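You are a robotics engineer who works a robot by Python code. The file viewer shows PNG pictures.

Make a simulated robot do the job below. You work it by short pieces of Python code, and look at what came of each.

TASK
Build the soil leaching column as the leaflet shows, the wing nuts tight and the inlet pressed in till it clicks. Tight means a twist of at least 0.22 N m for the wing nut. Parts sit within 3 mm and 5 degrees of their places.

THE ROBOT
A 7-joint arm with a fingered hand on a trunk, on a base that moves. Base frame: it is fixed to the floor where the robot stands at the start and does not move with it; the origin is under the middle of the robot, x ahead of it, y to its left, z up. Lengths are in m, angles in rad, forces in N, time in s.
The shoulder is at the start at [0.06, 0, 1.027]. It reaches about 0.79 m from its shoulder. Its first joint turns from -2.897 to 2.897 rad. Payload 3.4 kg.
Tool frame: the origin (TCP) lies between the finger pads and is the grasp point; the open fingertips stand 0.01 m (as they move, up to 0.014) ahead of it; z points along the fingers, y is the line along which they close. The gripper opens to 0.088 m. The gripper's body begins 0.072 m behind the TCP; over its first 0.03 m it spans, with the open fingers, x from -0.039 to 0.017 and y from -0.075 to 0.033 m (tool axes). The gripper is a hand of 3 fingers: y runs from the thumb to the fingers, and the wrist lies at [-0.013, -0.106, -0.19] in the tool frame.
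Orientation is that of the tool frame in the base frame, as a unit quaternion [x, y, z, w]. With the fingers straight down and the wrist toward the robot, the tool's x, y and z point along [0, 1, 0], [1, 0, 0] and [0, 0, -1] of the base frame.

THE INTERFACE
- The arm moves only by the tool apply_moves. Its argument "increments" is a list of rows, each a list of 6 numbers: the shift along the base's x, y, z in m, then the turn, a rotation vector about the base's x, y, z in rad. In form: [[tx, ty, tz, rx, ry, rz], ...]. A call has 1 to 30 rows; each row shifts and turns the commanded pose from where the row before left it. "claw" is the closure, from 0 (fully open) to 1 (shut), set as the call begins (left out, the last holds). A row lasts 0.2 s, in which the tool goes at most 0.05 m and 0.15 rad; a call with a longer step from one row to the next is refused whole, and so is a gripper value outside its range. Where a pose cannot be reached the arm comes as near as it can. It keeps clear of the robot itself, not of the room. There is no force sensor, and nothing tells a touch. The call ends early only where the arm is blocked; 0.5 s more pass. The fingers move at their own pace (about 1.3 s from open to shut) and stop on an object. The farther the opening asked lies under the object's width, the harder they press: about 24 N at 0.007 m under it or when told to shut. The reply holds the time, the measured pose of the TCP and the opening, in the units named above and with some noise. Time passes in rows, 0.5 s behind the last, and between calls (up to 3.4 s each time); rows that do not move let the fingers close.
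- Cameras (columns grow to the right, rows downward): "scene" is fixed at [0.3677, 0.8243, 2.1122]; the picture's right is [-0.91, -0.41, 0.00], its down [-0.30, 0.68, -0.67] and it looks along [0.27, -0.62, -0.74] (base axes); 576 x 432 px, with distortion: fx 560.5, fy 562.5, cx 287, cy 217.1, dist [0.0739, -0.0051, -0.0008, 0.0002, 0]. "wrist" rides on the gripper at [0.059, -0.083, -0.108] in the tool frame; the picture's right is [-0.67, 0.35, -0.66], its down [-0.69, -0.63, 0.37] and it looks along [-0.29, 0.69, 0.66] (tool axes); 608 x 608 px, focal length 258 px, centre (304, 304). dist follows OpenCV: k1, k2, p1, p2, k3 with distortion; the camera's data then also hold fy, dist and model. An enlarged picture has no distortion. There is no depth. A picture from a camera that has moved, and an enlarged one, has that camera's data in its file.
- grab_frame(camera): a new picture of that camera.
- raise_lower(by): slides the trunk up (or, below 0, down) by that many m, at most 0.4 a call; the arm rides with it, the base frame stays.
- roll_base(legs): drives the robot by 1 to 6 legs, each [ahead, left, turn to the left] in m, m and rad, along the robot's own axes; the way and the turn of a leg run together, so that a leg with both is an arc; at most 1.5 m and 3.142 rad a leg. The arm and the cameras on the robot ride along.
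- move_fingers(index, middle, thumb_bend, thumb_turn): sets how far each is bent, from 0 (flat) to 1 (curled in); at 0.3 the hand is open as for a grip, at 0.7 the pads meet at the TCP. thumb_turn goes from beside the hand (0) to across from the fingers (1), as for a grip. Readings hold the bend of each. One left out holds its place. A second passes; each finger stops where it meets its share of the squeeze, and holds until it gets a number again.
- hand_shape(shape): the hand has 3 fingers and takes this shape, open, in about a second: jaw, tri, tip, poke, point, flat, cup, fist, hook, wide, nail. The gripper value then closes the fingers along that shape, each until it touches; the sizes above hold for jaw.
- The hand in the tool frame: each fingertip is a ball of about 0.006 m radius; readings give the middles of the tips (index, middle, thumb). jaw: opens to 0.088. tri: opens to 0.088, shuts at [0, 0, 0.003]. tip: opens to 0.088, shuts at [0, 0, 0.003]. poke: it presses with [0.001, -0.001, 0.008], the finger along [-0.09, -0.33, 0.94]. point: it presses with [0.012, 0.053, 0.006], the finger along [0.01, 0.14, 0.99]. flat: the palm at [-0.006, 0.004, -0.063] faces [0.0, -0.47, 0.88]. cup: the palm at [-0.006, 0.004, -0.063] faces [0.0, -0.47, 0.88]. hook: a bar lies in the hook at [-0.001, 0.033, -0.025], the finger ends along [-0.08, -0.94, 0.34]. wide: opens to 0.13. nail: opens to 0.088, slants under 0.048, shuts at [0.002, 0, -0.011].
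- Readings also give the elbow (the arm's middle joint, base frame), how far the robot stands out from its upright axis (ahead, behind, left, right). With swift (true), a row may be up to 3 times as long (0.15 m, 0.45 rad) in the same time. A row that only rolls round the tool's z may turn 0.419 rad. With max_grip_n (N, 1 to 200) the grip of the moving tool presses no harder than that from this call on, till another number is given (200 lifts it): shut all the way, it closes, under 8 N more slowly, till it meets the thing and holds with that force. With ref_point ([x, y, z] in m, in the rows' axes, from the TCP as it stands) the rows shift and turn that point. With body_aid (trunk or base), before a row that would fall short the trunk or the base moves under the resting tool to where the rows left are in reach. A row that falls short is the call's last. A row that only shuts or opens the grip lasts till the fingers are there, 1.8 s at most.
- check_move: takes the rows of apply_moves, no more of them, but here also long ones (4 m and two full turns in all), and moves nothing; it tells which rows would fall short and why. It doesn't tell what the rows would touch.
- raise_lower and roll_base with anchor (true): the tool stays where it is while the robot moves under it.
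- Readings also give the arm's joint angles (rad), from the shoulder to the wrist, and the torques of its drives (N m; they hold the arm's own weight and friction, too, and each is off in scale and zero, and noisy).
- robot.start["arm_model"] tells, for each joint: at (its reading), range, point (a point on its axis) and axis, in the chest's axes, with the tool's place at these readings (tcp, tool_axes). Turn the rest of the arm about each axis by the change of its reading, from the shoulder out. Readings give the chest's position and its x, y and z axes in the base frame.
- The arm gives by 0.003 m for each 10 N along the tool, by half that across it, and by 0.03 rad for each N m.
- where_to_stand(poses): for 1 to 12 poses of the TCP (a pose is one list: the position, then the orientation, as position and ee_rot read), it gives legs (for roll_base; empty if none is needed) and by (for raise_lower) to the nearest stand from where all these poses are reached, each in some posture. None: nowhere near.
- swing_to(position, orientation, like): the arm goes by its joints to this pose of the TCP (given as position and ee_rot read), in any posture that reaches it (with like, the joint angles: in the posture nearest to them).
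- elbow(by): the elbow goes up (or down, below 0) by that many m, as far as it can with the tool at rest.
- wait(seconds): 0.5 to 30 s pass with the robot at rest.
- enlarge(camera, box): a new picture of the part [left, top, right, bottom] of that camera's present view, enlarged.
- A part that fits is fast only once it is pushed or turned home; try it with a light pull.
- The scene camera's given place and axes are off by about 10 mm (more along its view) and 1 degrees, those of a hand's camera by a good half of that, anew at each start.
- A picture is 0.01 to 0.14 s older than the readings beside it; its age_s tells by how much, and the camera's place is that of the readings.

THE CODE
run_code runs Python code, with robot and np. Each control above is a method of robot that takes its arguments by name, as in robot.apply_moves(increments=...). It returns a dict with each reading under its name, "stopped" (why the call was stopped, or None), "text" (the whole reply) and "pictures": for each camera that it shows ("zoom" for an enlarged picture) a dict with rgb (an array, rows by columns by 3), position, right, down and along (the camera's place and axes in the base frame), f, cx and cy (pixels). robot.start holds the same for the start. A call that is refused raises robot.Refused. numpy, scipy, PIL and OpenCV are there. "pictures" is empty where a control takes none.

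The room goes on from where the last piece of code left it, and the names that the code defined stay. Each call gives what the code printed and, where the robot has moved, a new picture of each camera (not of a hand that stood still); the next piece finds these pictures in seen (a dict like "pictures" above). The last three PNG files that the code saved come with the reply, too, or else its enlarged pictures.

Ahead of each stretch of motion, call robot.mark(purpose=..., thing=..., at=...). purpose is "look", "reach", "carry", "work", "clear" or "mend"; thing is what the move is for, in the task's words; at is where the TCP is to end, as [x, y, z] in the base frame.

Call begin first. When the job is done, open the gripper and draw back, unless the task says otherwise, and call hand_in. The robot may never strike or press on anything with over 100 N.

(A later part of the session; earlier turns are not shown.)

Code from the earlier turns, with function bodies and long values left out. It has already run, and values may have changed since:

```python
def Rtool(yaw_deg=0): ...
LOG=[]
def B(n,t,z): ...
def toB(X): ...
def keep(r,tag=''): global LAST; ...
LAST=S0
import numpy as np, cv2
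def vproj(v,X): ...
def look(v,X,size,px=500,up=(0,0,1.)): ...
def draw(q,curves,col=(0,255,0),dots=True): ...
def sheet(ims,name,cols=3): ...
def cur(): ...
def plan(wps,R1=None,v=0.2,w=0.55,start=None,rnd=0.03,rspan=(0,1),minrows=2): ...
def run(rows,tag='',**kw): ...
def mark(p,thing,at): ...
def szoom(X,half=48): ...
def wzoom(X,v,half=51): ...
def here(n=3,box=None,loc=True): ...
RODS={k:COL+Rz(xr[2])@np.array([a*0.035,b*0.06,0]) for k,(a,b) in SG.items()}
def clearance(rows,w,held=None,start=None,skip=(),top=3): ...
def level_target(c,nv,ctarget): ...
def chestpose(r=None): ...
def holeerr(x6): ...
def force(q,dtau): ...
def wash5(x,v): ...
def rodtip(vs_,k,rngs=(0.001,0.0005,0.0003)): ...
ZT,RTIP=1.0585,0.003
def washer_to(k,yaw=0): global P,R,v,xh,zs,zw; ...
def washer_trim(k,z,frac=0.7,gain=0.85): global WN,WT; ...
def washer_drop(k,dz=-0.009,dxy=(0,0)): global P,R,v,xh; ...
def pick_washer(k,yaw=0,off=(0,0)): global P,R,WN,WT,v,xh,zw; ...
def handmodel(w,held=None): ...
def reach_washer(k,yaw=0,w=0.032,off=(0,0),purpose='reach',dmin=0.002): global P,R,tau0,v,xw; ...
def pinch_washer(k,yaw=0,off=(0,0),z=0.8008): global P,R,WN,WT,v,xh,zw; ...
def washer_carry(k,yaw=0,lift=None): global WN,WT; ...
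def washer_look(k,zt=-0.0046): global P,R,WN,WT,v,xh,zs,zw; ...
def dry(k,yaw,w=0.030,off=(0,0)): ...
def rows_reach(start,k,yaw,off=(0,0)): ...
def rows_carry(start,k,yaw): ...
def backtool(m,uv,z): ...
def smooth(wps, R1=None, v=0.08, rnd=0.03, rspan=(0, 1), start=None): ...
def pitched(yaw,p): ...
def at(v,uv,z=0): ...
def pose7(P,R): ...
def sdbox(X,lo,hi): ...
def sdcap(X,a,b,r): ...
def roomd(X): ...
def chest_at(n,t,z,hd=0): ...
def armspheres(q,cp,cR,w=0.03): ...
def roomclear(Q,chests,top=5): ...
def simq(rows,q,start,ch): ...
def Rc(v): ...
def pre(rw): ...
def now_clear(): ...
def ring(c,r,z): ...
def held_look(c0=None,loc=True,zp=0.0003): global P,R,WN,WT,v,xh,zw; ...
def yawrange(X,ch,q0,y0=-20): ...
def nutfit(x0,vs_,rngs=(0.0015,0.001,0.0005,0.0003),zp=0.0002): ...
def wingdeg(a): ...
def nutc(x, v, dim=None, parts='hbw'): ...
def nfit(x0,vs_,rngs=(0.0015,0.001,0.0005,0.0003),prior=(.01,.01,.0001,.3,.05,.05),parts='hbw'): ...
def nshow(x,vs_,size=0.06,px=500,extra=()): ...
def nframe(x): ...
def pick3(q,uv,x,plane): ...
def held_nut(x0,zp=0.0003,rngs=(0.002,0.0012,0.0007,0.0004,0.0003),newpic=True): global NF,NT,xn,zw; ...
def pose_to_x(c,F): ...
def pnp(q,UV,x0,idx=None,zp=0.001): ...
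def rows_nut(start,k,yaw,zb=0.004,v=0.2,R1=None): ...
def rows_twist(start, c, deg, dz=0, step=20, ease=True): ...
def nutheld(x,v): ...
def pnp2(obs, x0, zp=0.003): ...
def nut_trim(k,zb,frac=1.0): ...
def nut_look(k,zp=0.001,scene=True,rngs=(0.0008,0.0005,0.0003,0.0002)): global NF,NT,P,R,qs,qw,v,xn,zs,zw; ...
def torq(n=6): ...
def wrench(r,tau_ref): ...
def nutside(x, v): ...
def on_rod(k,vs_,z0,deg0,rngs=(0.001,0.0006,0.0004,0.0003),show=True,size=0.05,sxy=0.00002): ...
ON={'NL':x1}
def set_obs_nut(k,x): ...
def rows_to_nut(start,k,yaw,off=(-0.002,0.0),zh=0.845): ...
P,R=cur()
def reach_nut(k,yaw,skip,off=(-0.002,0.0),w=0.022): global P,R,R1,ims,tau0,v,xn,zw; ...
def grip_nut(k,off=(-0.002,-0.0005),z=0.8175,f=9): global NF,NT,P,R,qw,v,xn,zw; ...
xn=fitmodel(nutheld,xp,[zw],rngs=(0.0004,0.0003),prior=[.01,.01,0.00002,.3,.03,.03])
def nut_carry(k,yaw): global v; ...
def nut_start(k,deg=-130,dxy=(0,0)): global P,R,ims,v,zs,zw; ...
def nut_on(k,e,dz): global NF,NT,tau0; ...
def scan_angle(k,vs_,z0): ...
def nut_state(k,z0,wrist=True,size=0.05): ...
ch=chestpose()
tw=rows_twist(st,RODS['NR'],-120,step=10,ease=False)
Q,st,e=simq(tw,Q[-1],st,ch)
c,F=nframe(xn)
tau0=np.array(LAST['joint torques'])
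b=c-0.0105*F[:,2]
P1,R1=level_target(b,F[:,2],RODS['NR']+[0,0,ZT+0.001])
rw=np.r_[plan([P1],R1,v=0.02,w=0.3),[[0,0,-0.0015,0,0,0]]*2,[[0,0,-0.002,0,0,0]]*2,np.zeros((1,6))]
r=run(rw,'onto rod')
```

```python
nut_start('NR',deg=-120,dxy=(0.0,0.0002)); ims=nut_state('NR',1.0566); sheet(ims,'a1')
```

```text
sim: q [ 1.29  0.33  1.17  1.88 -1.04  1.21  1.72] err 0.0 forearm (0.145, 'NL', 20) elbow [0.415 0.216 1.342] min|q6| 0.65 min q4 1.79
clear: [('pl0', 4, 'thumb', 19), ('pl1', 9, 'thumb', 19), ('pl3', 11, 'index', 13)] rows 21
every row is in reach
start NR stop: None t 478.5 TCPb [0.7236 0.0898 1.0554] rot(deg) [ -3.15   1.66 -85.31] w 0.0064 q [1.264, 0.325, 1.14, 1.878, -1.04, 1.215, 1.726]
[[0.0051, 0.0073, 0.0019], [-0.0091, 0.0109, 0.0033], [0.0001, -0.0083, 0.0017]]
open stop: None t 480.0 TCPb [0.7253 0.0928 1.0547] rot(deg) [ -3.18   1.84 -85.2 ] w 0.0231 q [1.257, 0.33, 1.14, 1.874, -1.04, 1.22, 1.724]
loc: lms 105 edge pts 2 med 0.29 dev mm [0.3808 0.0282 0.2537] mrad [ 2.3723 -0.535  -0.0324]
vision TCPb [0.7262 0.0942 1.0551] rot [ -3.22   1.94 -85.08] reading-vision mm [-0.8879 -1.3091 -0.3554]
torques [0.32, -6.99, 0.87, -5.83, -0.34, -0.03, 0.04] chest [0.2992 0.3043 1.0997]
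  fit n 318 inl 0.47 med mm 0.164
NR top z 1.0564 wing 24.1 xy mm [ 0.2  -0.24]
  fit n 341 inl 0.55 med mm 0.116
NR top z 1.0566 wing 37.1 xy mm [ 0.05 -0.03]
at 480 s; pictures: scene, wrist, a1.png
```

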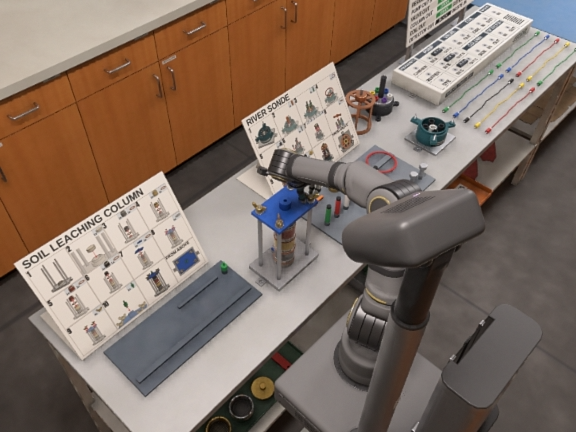

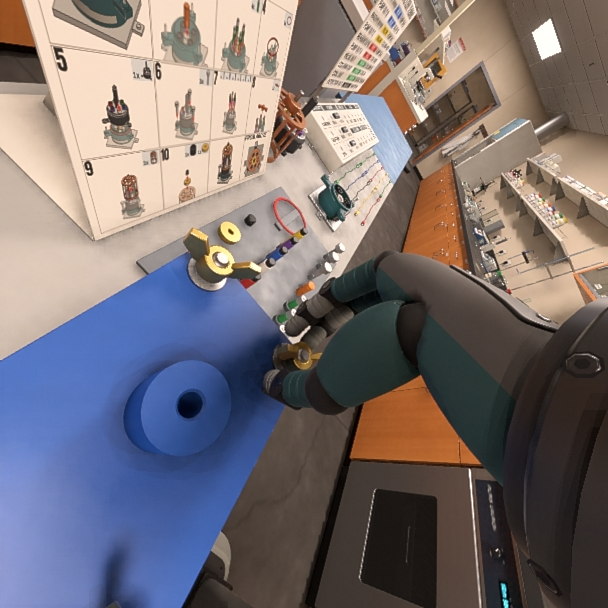

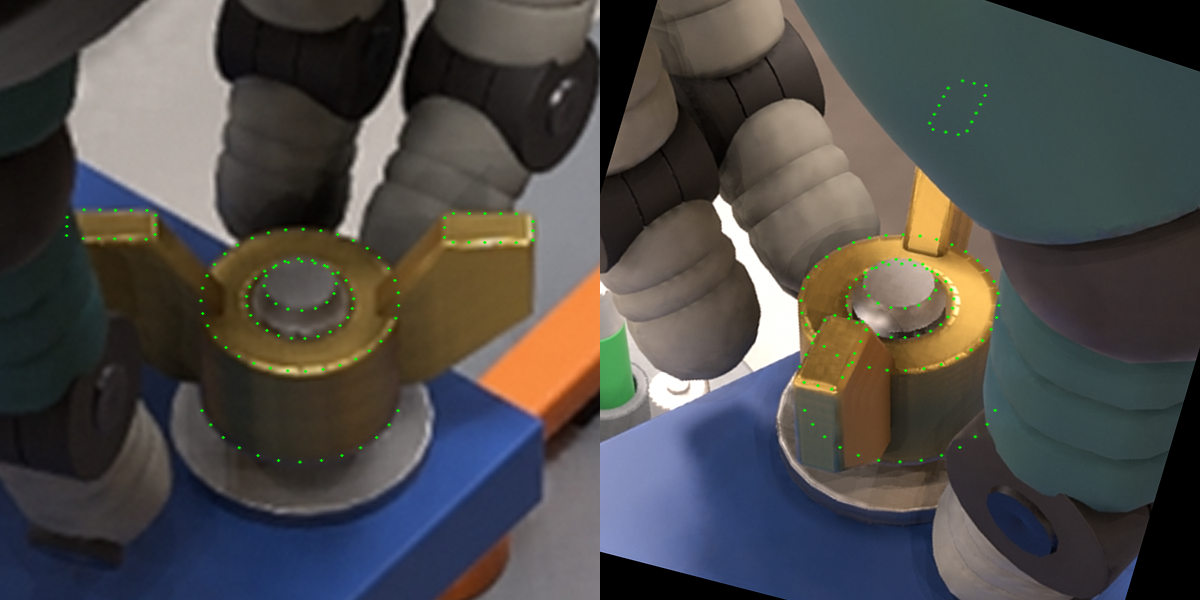

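```python
P,R=cur(); k='NR'; RHO=0.0185; RS=Rtool(-85)
def ballpos(k,deg,z,rho=None): return RODS[k]+B((rho or RHO)*np.cos(np.radians(deg)),(rho or RHO)*np.sin(np.radians(deg)),z)
a0=wingdeg(ON[k][3])+75; mark('reach','wing nut',ballpos(k,a0,1.062))
tg=ballpos(k,a0,1.088); rw=plan([P+[0,0,0.022],tg],RS,v=0.08,rnd=0.008,rspan=(0.4,1))
r=run(rw,'up'); r=robot.hand_shape(shape='poke'); keep(r,'poke'); print(r['fingertips'],r['bend'])
v=here(); P,R=cur(); tips=np.array(LAST['fingertips'])@R.T+P; print(toB(tips))
zw=wzoom(P,v,80); zs=szoom(P+[0,0,0.01],40); sheet([draw(zw,[tips]),draw(zs,[tips])],'a1')
```

```text
up stop: None t 481.6 TCPb [0.7117 0.1061 1.0878] rot(deg) [  0.25   0.13 -85.1 ] w 0.0226 q [1.489, 0.091, 1.281, 1.916, -0.789, 1.107, 1.58]
poke stop: None t 483.2 TCPb [0.7117 0.1061 1.0878] rot(deg) [  0.25   0.13 -85.11] w 0.0 q [1.487, 0.091, 1.281, 1.916, -0.791, 1.108, 1.58]
[[0.0009, 0.0067, 0.0041], [-0.0077, -0.0033, -0.034], [0.0101, 0.0023, -0.0326]] [0.66, 0.89, 1.0, 0.93]
loc: lms 114 edge pts 16 med 0.34 dev mm [ 0.8749  0.0508 -0.6191] mrad [0.1214 1.6929 0.0315]
vision TCPb [0.7132 0.1067 1.0879] rot [  0.19   0.23 -85.05] reading-vision mm [-1.4928 -0.6085 -0.1194]
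torques [0.3, -4.11, 0.06, -6.18, -0.31, -0.06, 0.02] chest [0.2992 0.3044 1.0992]
[[0.7147 0.1001 1.0838]
 [0.7053 0.1092 1.1219]
 [0.7235 0.1051 1.1205]]
at 483 s; pictures: scene, wrist, a1.png
```

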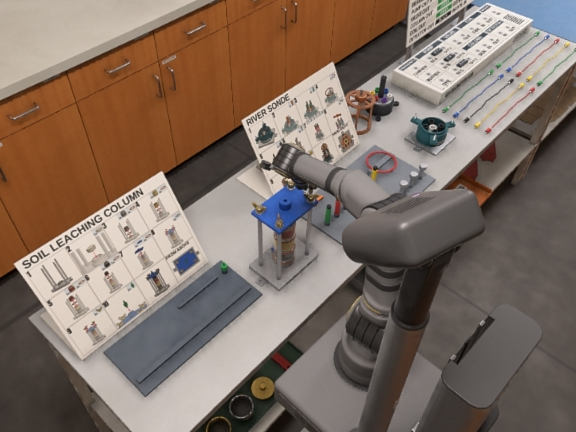

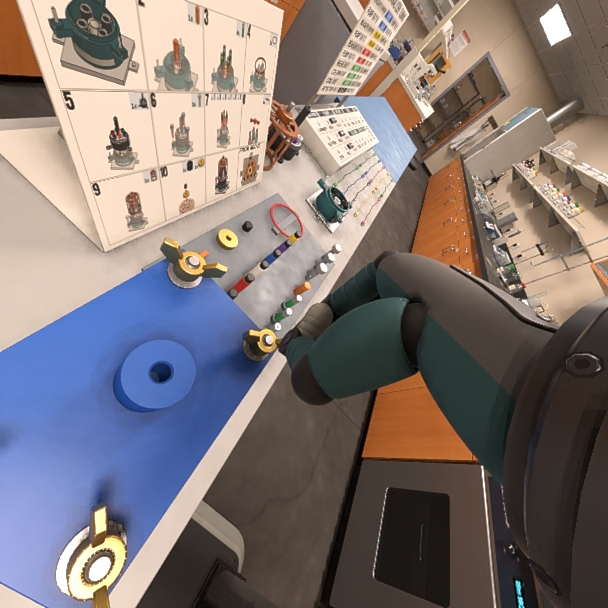

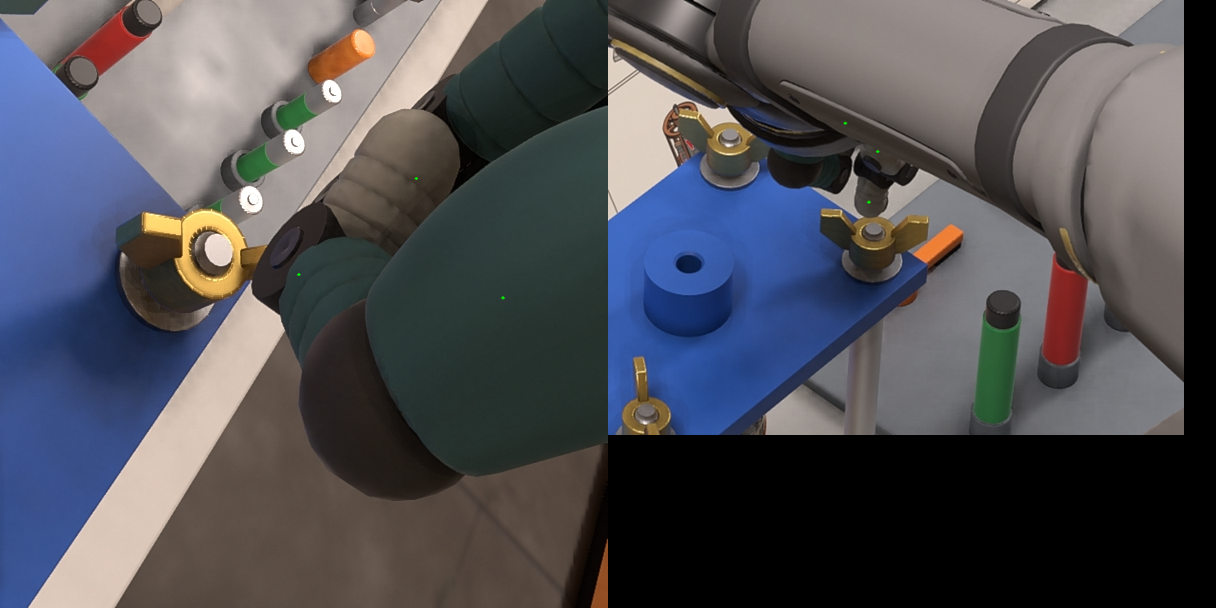

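```python
def tip_now(): P,R=cur(); return P+R@np.array(LAST['fingertips'][0])
tau0=np.array(LAST['joint torques']); d=ballpos(k,a0,ON[k][2]+0.003)-tip_now(); print(toB(d))
r=run(np.r_[plan([P+d*[1,1,0.4],P+d],R,v=0.06,rnd=0.005),np.zeros((1,6))],'finger down'); print(r['fingertips'],'F',force(r['joint angles'],np.array(r['joint torques'])-tau0))
v=here(); P,R=cur(); e=toB(tip_now()-RODS[k]); print('ball r',np.hypot(*e[:2]),'deg',np.degrees(np.arctan2(e[1],e[0])),'z',e[2]); zs=szoom(P,25); sheet([draw(look(zs,RODS[k]+[0,0,1.06],0.07,600),[tip_now()[None]]),draw(wzoom(P,v,60),[tip_now()[None]])],'a1')
```

```text
[-0.0018  0.0066 -0.0242]
finger down stop: None t 484.9 TCPb [0.7086 0.111  1.0646] rot(deg) [  0.25   0.13 -85.11] w 0.0 q [1.449, 0.119, 1.262, 1.981, -0.845, 1.075, 1.665]
[[0.0014, 0.0011, 0.0031], [-0.0073, -0.0029, -0.0392], [0.0049, -0.0027, -0.0341]] F [ 0.2817 -0.6053 -0.1031]
loc: lms 109 edge pts 22 med 0.32 dev mm [ 0.149   0.7454 -1.0596] mrad [0.6535 1.314  1.1252]
vision TCPb [0.7103 0.1118 1.0645] rot [  0.2    0.23 -85.06] reading-vision mm [-1.7179 -0.8221  0.1405]
torques [0.86, -4.58, 0.34, -5.72, -0.27, -0.15, 0.0] chest [0.2992 0.3044 1.0992]
ball r 0.022689771082586345 deg 110.7952988900685 z 1.0613542560428075
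at 485 s; pictures: scene, wrist, a1.png
```

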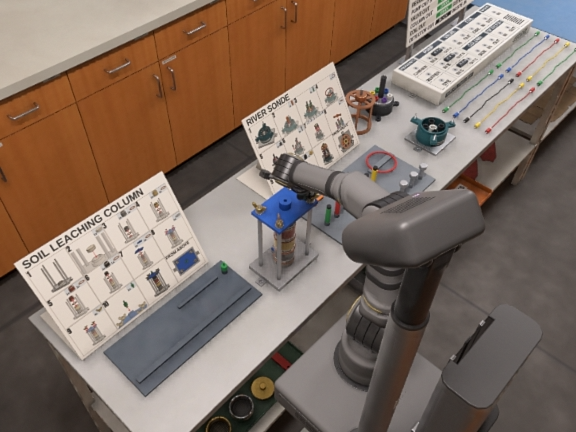

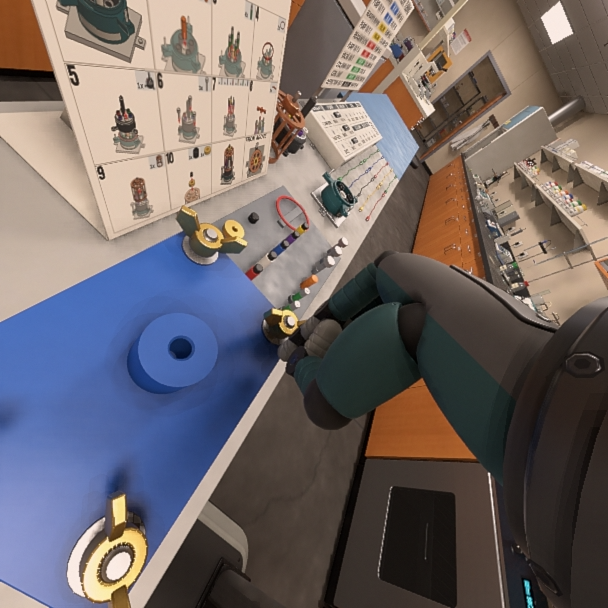

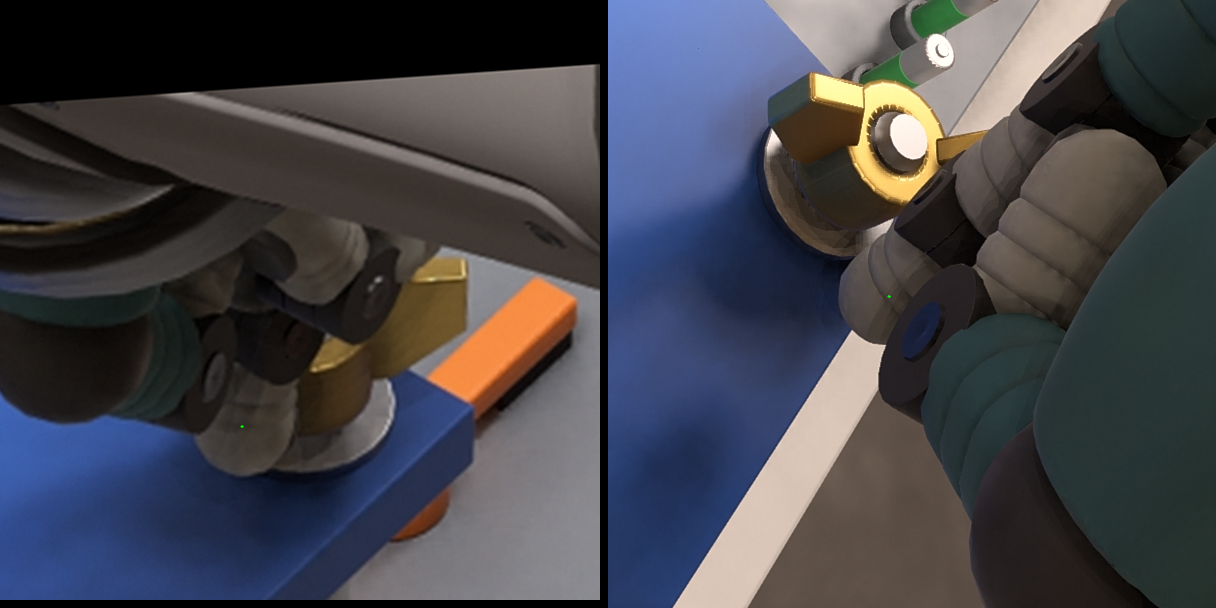

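```python
import inspect
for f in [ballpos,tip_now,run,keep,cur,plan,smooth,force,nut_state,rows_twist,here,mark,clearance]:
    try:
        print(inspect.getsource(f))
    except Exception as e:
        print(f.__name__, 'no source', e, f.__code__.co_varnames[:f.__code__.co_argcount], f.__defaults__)
print(k,RHO,ON)
```

```text
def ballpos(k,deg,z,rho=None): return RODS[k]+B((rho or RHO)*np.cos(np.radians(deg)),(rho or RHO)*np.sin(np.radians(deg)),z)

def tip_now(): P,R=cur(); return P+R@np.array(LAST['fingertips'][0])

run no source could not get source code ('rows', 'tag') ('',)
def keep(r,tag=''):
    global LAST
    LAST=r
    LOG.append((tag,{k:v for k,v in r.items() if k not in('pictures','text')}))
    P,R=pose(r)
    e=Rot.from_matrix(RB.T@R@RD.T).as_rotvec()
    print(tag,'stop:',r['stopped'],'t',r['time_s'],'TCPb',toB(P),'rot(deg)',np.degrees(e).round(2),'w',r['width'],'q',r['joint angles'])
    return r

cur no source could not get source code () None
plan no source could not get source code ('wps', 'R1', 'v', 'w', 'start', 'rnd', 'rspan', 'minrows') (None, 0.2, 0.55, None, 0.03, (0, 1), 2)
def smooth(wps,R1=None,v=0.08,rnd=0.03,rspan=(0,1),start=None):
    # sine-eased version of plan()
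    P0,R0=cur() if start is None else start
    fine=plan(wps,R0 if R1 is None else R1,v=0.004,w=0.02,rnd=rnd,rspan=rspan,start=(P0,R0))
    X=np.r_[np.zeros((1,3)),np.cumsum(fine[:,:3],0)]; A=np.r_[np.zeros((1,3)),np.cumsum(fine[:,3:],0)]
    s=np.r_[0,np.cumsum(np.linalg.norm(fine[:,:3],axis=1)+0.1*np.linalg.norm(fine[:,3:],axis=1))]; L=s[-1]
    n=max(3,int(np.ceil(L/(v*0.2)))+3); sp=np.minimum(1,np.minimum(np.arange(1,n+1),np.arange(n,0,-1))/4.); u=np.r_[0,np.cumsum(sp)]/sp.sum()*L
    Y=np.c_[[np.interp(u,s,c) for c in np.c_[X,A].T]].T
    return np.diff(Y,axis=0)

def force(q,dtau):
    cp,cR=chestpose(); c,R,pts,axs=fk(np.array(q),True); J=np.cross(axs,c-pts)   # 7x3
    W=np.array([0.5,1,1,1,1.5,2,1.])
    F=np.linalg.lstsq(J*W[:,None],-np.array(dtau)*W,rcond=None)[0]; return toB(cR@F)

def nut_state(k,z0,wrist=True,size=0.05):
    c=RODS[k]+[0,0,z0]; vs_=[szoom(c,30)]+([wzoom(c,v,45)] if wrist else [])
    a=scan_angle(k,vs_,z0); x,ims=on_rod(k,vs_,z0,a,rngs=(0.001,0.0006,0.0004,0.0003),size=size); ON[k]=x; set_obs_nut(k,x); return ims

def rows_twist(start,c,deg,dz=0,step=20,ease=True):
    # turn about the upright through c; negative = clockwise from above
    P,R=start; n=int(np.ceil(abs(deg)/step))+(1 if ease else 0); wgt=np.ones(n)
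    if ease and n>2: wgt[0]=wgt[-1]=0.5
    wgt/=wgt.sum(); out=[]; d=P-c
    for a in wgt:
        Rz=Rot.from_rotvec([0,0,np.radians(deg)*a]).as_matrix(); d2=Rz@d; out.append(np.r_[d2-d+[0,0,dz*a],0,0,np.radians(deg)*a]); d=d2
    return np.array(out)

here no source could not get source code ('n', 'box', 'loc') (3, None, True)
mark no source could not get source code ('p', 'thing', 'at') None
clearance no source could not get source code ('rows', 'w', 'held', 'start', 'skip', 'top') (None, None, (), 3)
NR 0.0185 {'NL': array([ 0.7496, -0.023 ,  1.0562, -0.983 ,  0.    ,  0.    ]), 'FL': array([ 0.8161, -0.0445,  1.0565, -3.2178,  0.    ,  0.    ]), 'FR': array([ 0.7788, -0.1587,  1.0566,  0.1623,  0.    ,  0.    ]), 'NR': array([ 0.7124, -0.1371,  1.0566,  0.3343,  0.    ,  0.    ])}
at 485 s; pictures: none, as the robot has not moved
```

```python
def spin_rows(k,a0,a1,zf,step=30,r0=None,start=None,ease_end=True):
    # ball from angle a0 to a1 (deg, clockwise), zf(angle)->z ; r0: radius at the start (spirals in over 45 deg)
    n=int(np.ceil(abs(a1-a0)/step))+(1 if ease_end else 0); wg=np.ones(n)
    if ease_end: wg[-1]=0.4; wg[-2]=0.8
    an=a0+(a1-a0)*np.cumsum(wg)/wg.sum()
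    pts=[tip_now() if start is None else start]
    for a in an:
        rho=RHO if r0 is None else RHO+(r0-RHO)*max(0,1-abs(a-a0)/45)
        pts.append(ballpos(k,a,zf(a),rho))
    d=np.diff(np.array(pts),axis=0)
    return np.c_[d,np.zeros((len(d),3))]
print(toB(tip_now()), LAST['joint torques'] if 'joint torques' in LAST else LAST.keys())
a0=110.8; ac=37+26; a1=ac-720
zf=lambda a: 1.0566+0.003+min(0,(a-ac))/360*0.00125
rows=spin_rows('NR',a0,a1,zf,r0=0.0227); print(len(rows))
print(clearance(rows,skip=('onNR',)))
print(robot.check_move(increments=rows.tolist())['text'][:300])
```

```text
[0.7118 0.1108 1.0614] [0.86, -4.58, 0.34, -5.72, -0.27, -0.15, 0.0]
27
Traceback (most recent call last):
  File "code212", line 16, in <module>
    print(clearance(rows,skip=('onNR',)))
          ~~~~~~~~~^^^^^^^^^^^^^^^^^^^^^
TypeError: clearance() missing 1 required positional argument: 'w'
at 485 s; pictures: none, as the robot has not moved
```

```python
print(robot.check_move(increments=rows.tolist())['text'][:200])
TQ0=np.array(LAST['joint torques']); Q0=np.array(LAST['joint angles'])
mark('work','wing nut',ballpos('NR',a1,zf(a1)))
r=run(rows,'spinNR1')
def tip_polar(k):
    d=toB(tip_now())-toB(RODS[k]); return np.hypot(d[0],d[1]).round(4),np.degrees(np.arctan2(d[1],d[0])).round(1),toB(tip_now())[2].round(4)
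print(tip_polar('NR'),a1%360, LAST['joint torques'],force(LAST['joint angles'],np.array(LAST['joint torques'])-TQ0), LAST['fingertips'][0])
v=here()
c=RODS['NR']+[0,0,1.054]
sheet([look(szoom(c,30),c,0.06,500),look(wzoom(c,v,55),c,0.06,500)],'a1')
```

```text
every row is in reach
fingertips at the last pose, as now bent (base frame): [[0.725, -0.124, 1.057], [0.716, -0.118, 1.099], [0.728, -0.121, 1.094]]
spinNR1 stop: None t 491.6 TCPb [0.7241 0.1066 1.0604] rot(deg) [  0.25   0.13 -85.1 ] w 0.0 q [1.367, 0.284, 1.253, 1.92, -0.998, 1.171, 1.752]
(np.float64(0.0201), np.float64(72.8), np.float64(1.0581)) 63 [1.54, -6.38, 0.41, -6.1, -0.51, -0.04, 0.01] [ 1.9178  0.6129 -2.8798] [0.0019, -0.002, 0.0023]
loc: lms 111 edge pts 7 med 0.29 dev mm [-0.3365  0.8064 -0.6259] mrad [0.5231 0.3042 0.4545]
vision TCPb [0.7265 0.1077 1.0595] rot [  0.21   0.23 -85.01] reading-vision mm [-2.4713 -1.0777  0.9224]
torques [1.54, -6.38, 0.41, -6.1, -0.51, -0.04, 0.01] chest [0.2996 0.3051 1.1002]
Traceback (most recent call last):
  File "code213", line 10, in <module>
    sheet([look(szoom(c,30),c,0.06,500),look(wzoom(c,v,55),c,0.06,500)],'a1')
    ~~~~~^^^^^^^^^^^^^^^^^^^^^^^^^^^^^^^^^^^^^^^^^^^^^^^^^^^^^^^^^^^^^^^^^^^^
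AttributeError: 'dict' object has no attribute 'shape'
at 492 s; pictures: scene, wrist, 2063_zoom.png, 2064_zoom.png, 2065_zoom.png
```

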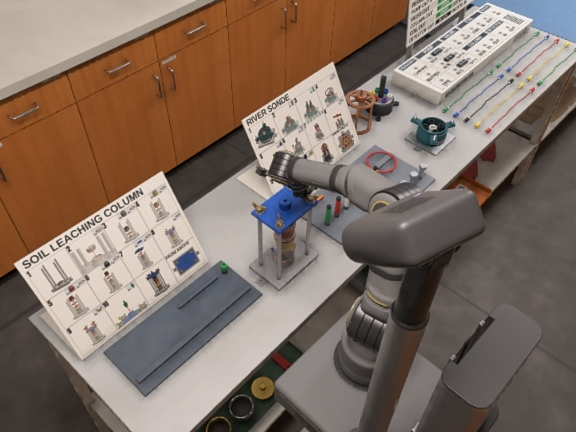

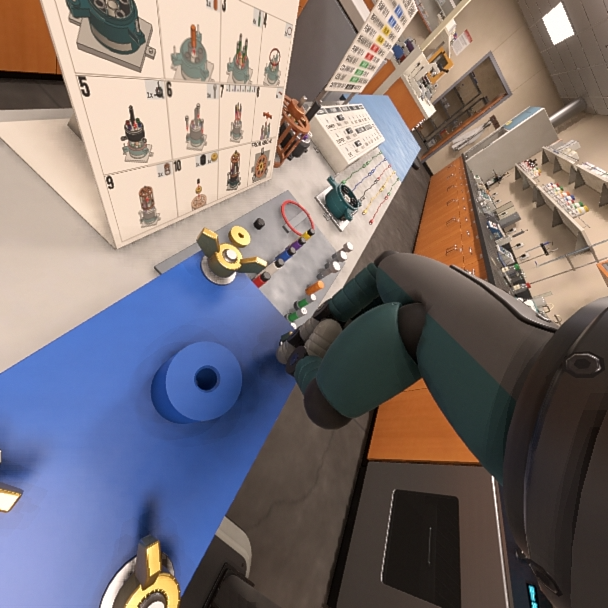

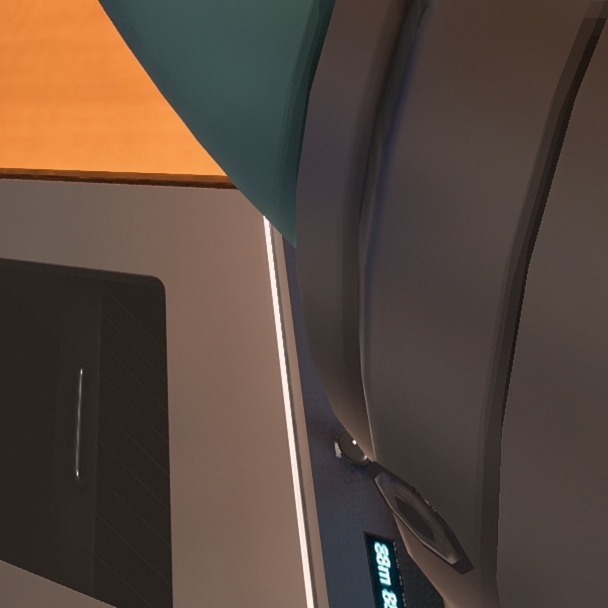

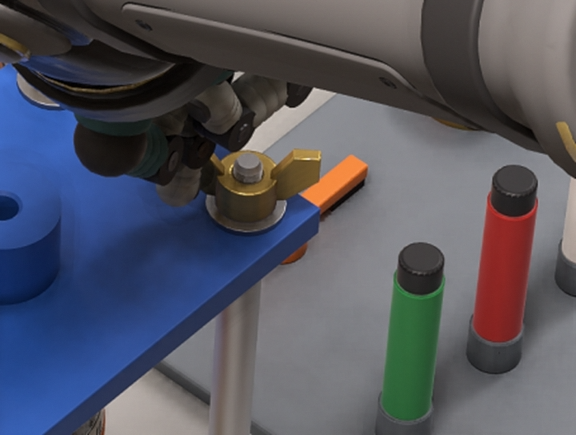

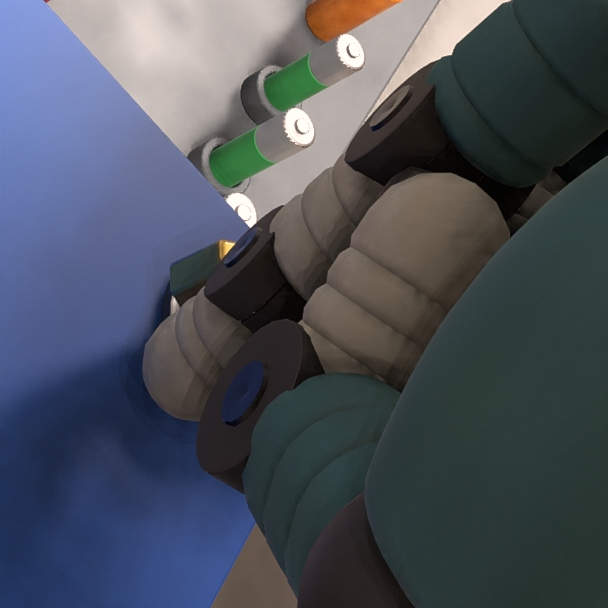

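```python
ims=nut_state('NR',1.0542,wrist=False)
print(ON['NR'],wingdeg(ON['NR'][3]))
sheet(ims,'a1')
print({k_:LAST[k_] for k_ in LAST if k_ not in('pictures','text')})
```

```text
fit n 177 inl 0.6 med mm 0.111
NR top z 1.0539 wing 24.2 xy mm [0.01 0.01]
[ 0.7123 -0.1371  1.0539  0.1083  0.      0.    ] 24.19601838626147
{'stopped': None, 'time_s': 491.6, 'position': [0.7216, -0.1222, 1.0604], 'ee_rot': [0.994, -0.114, 0.001, -0.002], 'width': 0.0, 'shape': 'poke', 'bend': [0.71, 0.93, 1.0, 1.0], 'fingertips': [[0.0019, -0.002, 0.0023], [-0.0073, -0.0029, -0.0392], [0.0049, -0.0027, -0.0341]], 'joint angles': [1.367, 0.284, 1.253, 1.92, -0.998, 1.171, 1.752], 'joint torques': [1.54, -6.38, 0.41, -6.1, -0.51, -0.04, 0.01], 'elbow': [0.4558, 0.0889, 1.3452], "joints allow a turn about the tool's z of": [1.571, -3.491], 'trunk travel left (down, up)': [-0.573, 0.017], 'robot x, y, heading': [0.3777, 0.1936, -0.339], 'stands out': [0.494, 0.26, 0.268, 0.276], 'chest position': [0.3792, 0.1977, 1.1002], 'chest axes': [[0.944, -0.3299, 0.0005], [0.3299, 0.944, -0.0005], [-0.0003, 0.0006, 1.0]]}
at 492 s; pictures: a1.png
```

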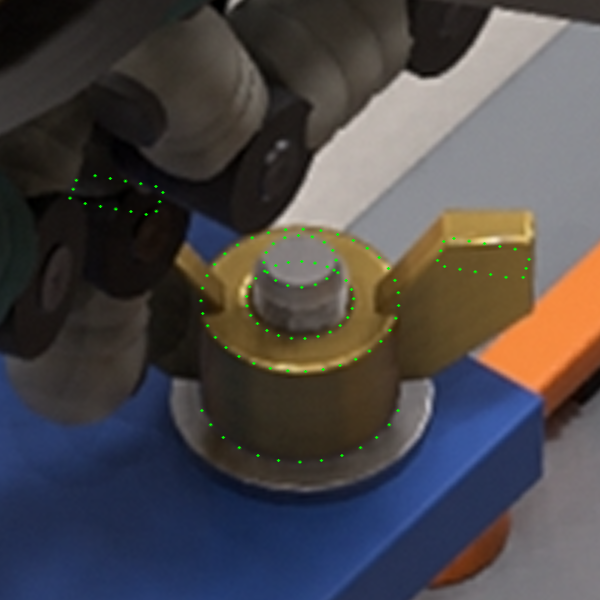

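```python
import cv2
c=RODS['NR']+[0,0,1.046]
vz=szoom(c,12)
Vw=look(vz,c,0.03,900)
print(type(Vw),Vw.keys())
im=Vw['rgb'].astype(float)
g=np.clip((im/255)**0.6*255,0,255).astype(np.uint8)
from PIL import Image
Image.fromarray(g).save('a1.png')
for z in [1.040,1.042,1.0434]:
    print(z,vproj(Vw,(RODS['NR']+[0,0,z])[None]))
```

```text
<class 'dict'> dict_keys(['o', 'R', 'f', 'cx', 'cy', 'name', 'rgb'])
1.04 (array([[449.5   , 573.6978]]), array([1.4712]))
1.042 (array([[449.5   , 532.3799]]), array([1.4697]))
1.0434 (array([[449.5  , 503.409]]), array([1.4687]))
at 492 s; pictures: a1.png
```

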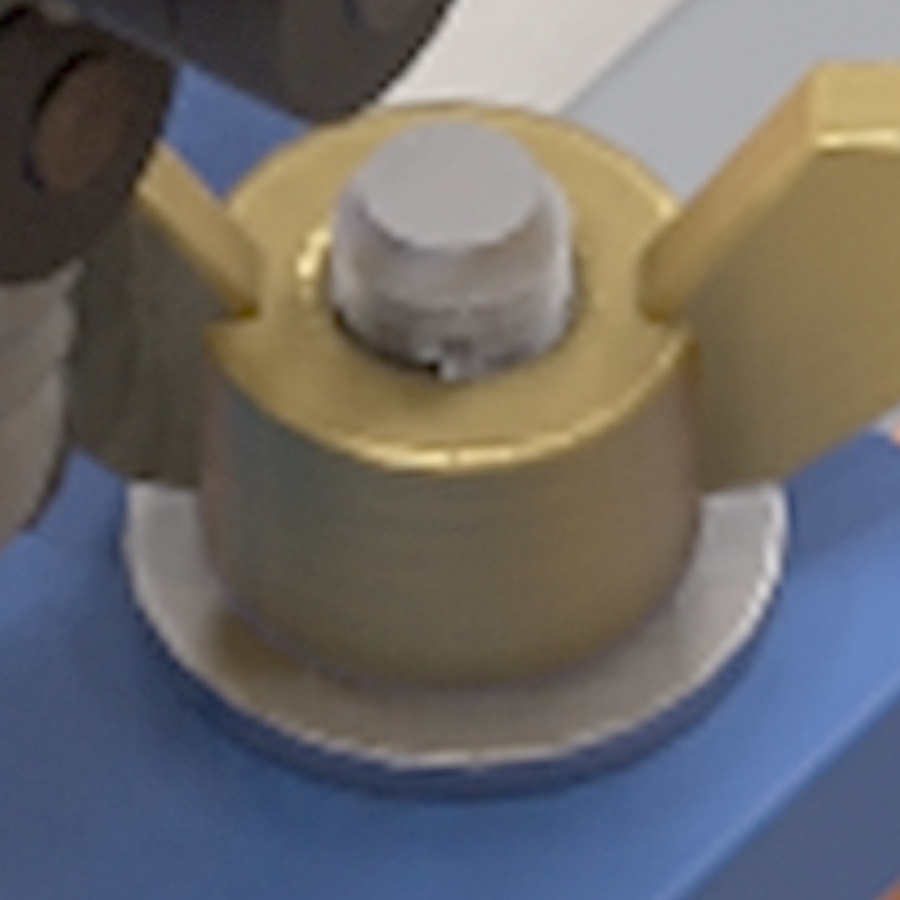

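```python
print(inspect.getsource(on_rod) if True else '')
ims=[]
for kk in ['NL','FL','FR']:
    c=RODS[kk]+[0,0,1.046]
    for vv in [szoom(c,12)]+([wzoom(c,v,40)] if kk!='FL' else []):
        Vw=look(vv,c,0.034,600)
        g=np.clip((Vw['rgb'].astype(float)/255)**0.7*255,0,255).astype(np.uint8).copy()
        th=np.linspace(0,2*np.pi,48,endpoint=False)
        for rr,z,col in [(0.0111,1.042,(0,255,0)),(0.0085,ON[kk][2]-0.0105,(255,0,0)),(0.0085,ON[kk][2],(255,0,0))]:
            uv=vproj(Vw,RODS[kk]+np.c_[rr*np.cos(th),rr*np.sin(th),np.full(48,z)])[0]
            for u_ in uv: cv2.circle(g,(int(round(u_[0])),int(round(u_[1]))),1,col,-1)
        ims.append(g)
ims.append(np.zeros_like(ims[0]))
Image.fromarray(np.vstack([np.hstack(ims[:3]),np.hstack(ims[3:6])])).save('a1.png')
```

```text
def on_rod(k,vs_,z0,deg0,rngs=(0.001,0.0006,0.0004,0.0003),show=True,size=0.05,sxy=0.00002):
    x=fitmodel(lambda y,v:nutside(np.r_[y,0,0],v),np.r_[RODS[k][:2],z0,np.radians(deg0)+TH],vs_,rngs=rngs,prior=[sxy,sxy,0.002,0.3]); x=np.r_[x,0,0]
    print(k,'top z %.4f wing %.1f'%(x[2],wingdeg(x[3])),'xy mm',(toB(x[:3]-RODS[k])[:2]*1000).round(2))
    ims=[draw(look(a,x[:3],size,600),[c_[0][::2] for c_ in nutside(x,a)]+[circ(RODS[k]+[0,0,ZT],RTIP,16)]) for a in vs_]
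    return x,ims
at 492 s; pictures: a1.png
```

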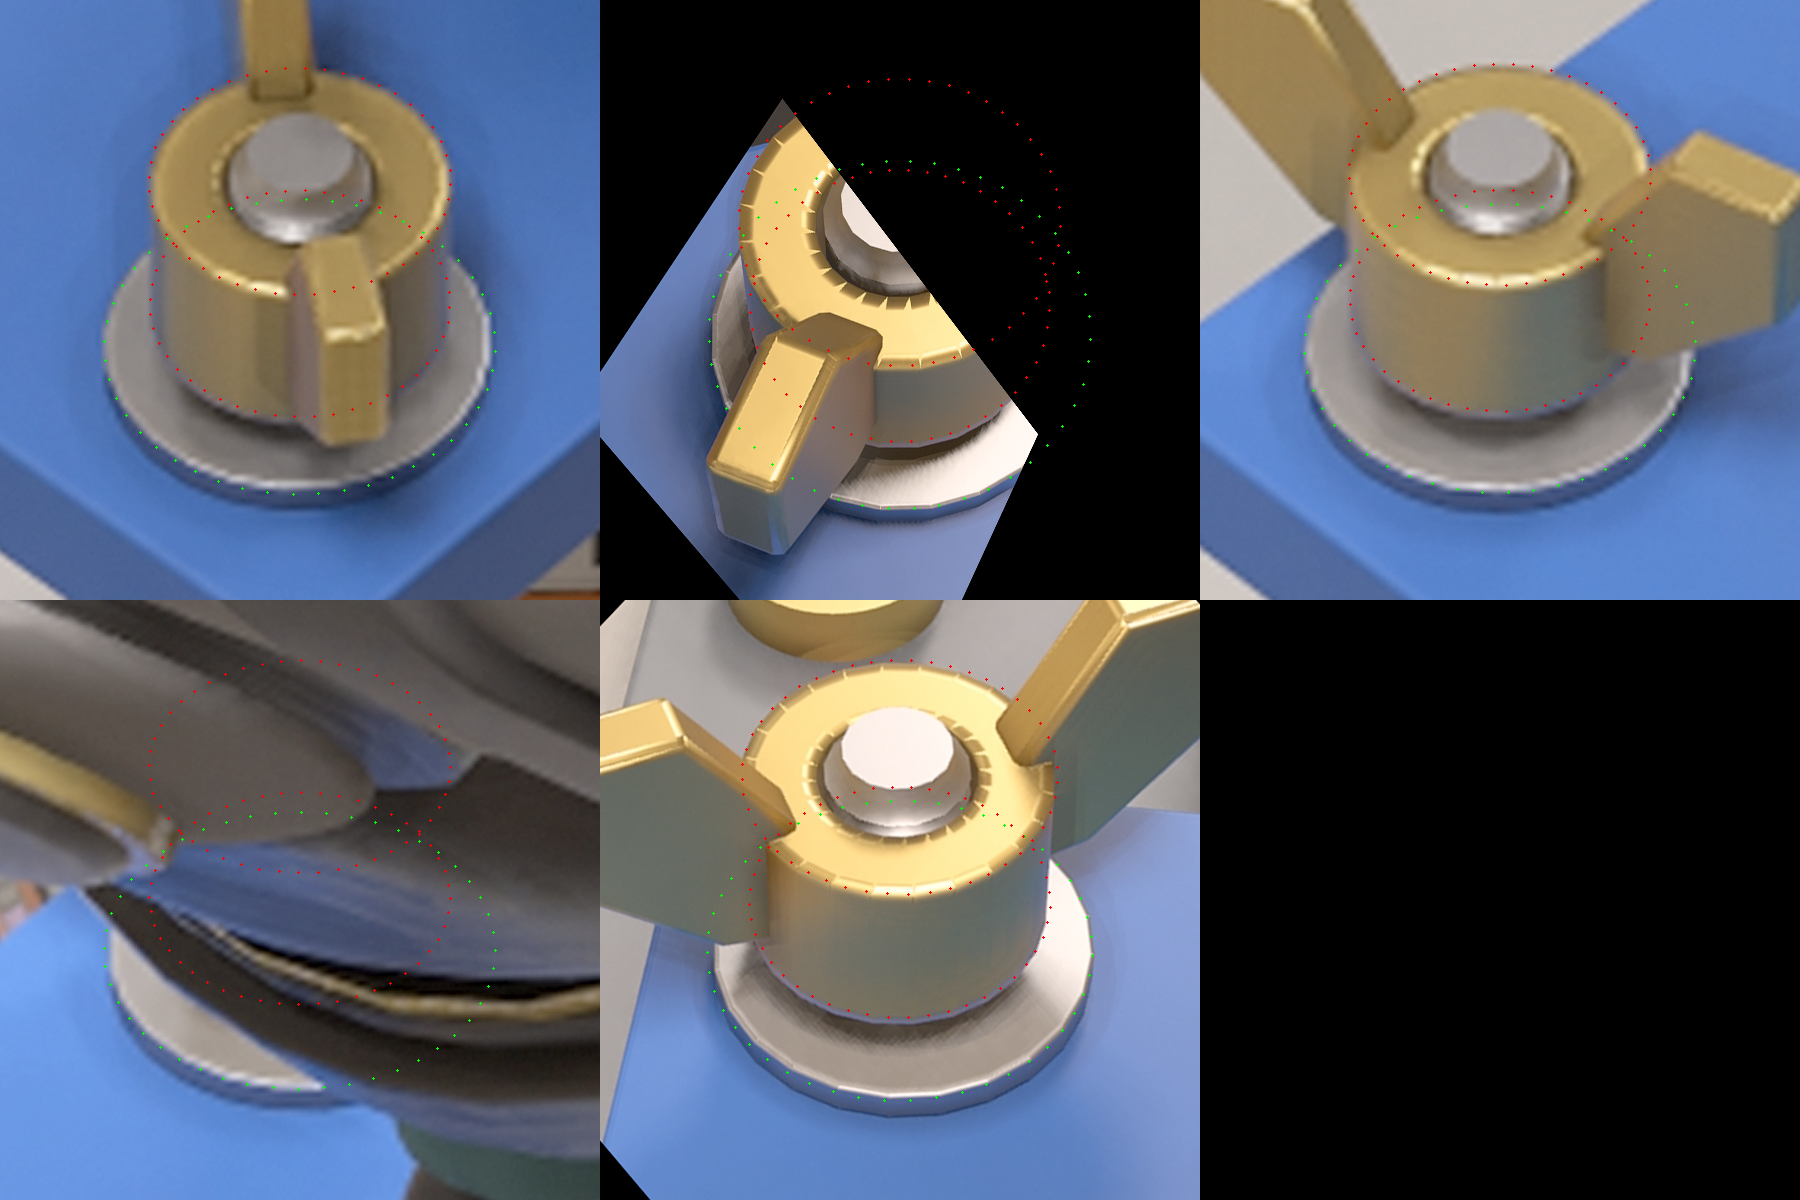

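```python
for tag,l in LOG[-6:]: print(tag,l.get('bend'),l.get('fingertips')[0],l['joint torques'])
OFF=B(0.0022,0.0010,-0.0006)      # true = reading + OFF
TIP0=np.array([0.0014,0.0011,0.0031])
def tip_true(): return tip_now()+OFF
def tip_free(): P,R=cur(); return P+R@TIP0+OFF
def pol(k,X):
    d=toB(X)-toB(RODS[k]); return np.array([np.hypot(d[0],d[1])*1000,np.degrees(np.arctan2(d[1],d[0])),toB(X)[2]*1000]).round(1)
def feel(k,tq0):
    F=force(LAST['joint angles'],np.array(LAST['joint torques'])-tq0); d=toB(tip_true())-toB(RODS[k])
    return F, d[0]*F[1]-d[1]*F[0]
print(pol('NR',tip_true()),pol('NR',tip_free()))
RHO=0.0175
A=pol('NR',tip_free())[1]; ZB=1.0566
rows=spin_rows('NR',A,A-110,lambda a:ZB,step=28,r0=pol('NR',tip_free())[0]/1000,start=tip_free()); A-=110
print((rows[:,:3]*1000).round(1))
mark('work','wing nut',ballpos('NR',A,ZB))
r=run(rows,'spinNR2')
print(A,pol('NR',tip_true()),pol('NR',tip_free()),LAST['fingertips'][0],LAST['bend'],LAST['joint torques'],feel('NR',TQ0))
c=RODS['NR']+[0,0,1.054]
Image.fromarray(look(szoom(c,24),c,0.06,700)['rgb']).save('a1.png')
```

```text
start NR [0.7, 0.65, 0.67, 1.0] [0.0051, 0.0073, 0.0019] [-2.49, -6.65, 1.69, -5.83, 0.09, -0.24, 0.13]
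open [0.59, 0.59, 0.6, 1.0] [0.0041, 0.0181, 0.0042] [0.32, -6.99, 0.87, -5.83, -0.34, -0.03, 0.04]
up [0.59, 0.59, 0.6, 1.0] [0.0041, 0.0181, 0.0042] [-0.3, -3.43, -0.03, -6.52, -0.36, -0.05, 0.05]
poke [0.66, 0.89, 1.0, 0.93] [0.0009, 0.0067, 0.0041] [0.3, -4.11, 0.06, -6.18, -0.31, -0.06, 0.02]
finger down [0.71, 0.93, 1.0, 1.0] [0.0014, 0.0011, 0.0031] [0.86, -4.58, 0.34, -5.72, -0.27, -0.15, 0.0]
spinNR1 [0.71, 0.93, 1.0, 1.0] [0.0019, -0.002, 0.0023] [1.54, -6.38, 0.41, -6.1, -0.51, -0.04, 0.01]
[  23.8   63.5 1056.6] [  20.9   60.2 1055.8]
[[ 2.7 -8.8  0.8]
 [-1.  -8.3  0. ]
 [-3.1 -7.3  0. ]
 [-4.6 -4.4  0. ]
 [-2.8 -1.5  0. ]]
spinNR2 stop: None t 493.1 TCPb [0.7267 0.0749 1.0606] rot(deg) [  0.25   0.13 -85.1 ] w 0.0 q [1.391, 0.337, 1.222, 1.873, -1.044, 1.159, 1.698]
-49.8 [  19.7  -57.8 1057.7] [  18.1  -54.3 1056.9] [0.0012, 0.0031, 0.0023] [0.7, 0.93, 1.0, 1.0] [1.96, -7.17, 0.28, -5.17, -0.43, 0.24, -0.05] (array([ 4.1296,  0.765 , -2.8334]), np.float64(0.07698314145717146))
at 493 s; pictures: scene, wrist, a1.png
```

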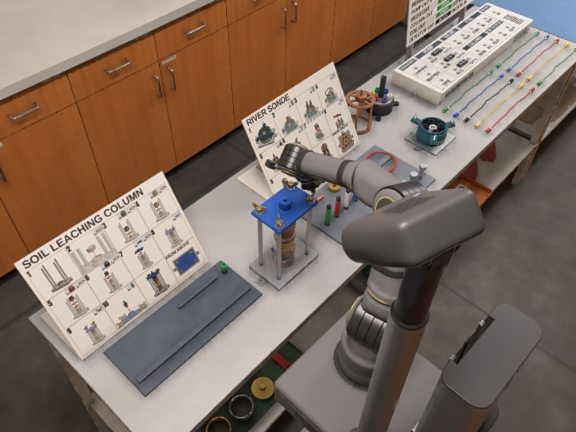

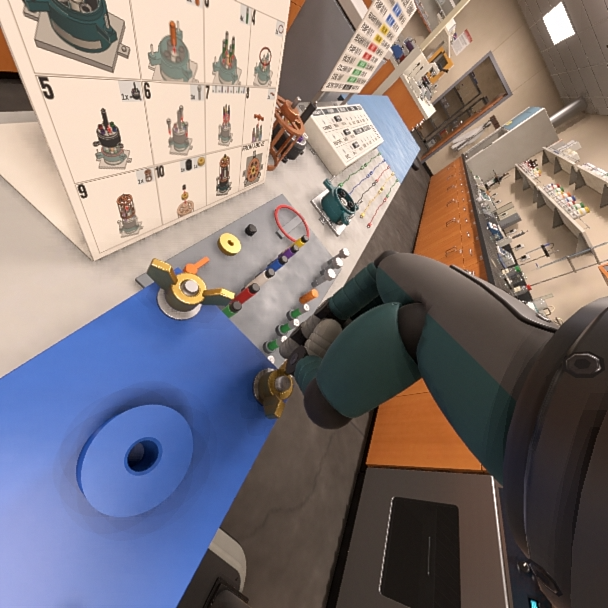

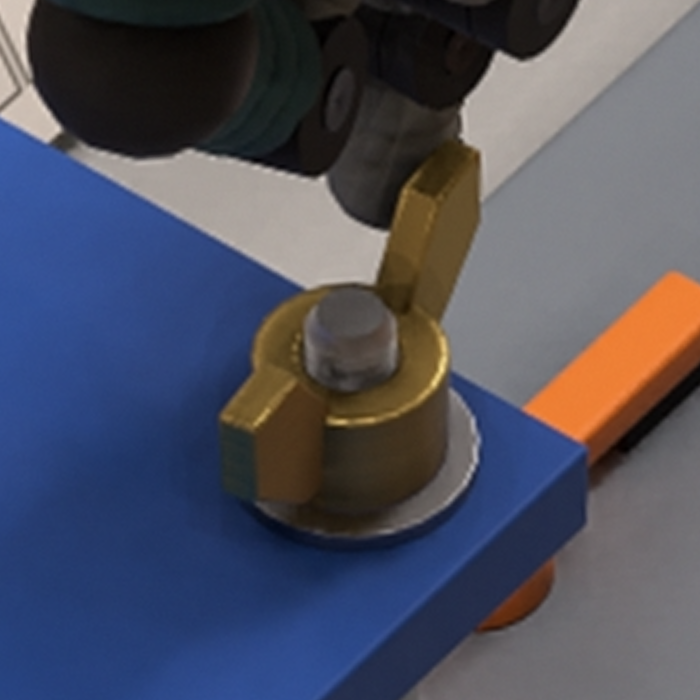

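```python
v=here()
ims=nut_state('NR',1.0536)
sheet(ims,'a1')
c=RODS['NR']+[0,0,1.047]
ims=[]
for vv in [szoom(c,12),wzoom(c,v,34)]:
    Vw=look(vv,c,0.03,900)
    ims.append(np.clip((Vw['rgb'].astype(float)/255)**0.6*255,0,255).astype(np.uint8))
Image.fromarray(np.hstack(ims)).save('a2.png')
```

```text
loc: lms 106 edge pts 4 med 0.34 dev mm [ 1.6665  0.715  -0.1292] mrad [ 0.8687  0.2679 -0.3687]
vision TCPb [0.7274 0.0759 1.0611] rot [  0.21   0.22 -85.03] reading-vision mm [-0.6852 -1.0441 -0.4716]
torques [1.96, -7.17, 0.28, -5.17, -0.43, 0.24, -0.05] chest [0.2999 0.3051 1.1   ]
  fit n 347 inl 0.57 med mm 0.128
NR top z 1.0538 wing -82.3 xy mm [0.01 0.  ]
at 493 s; pictures: a1.png, a2.png
```

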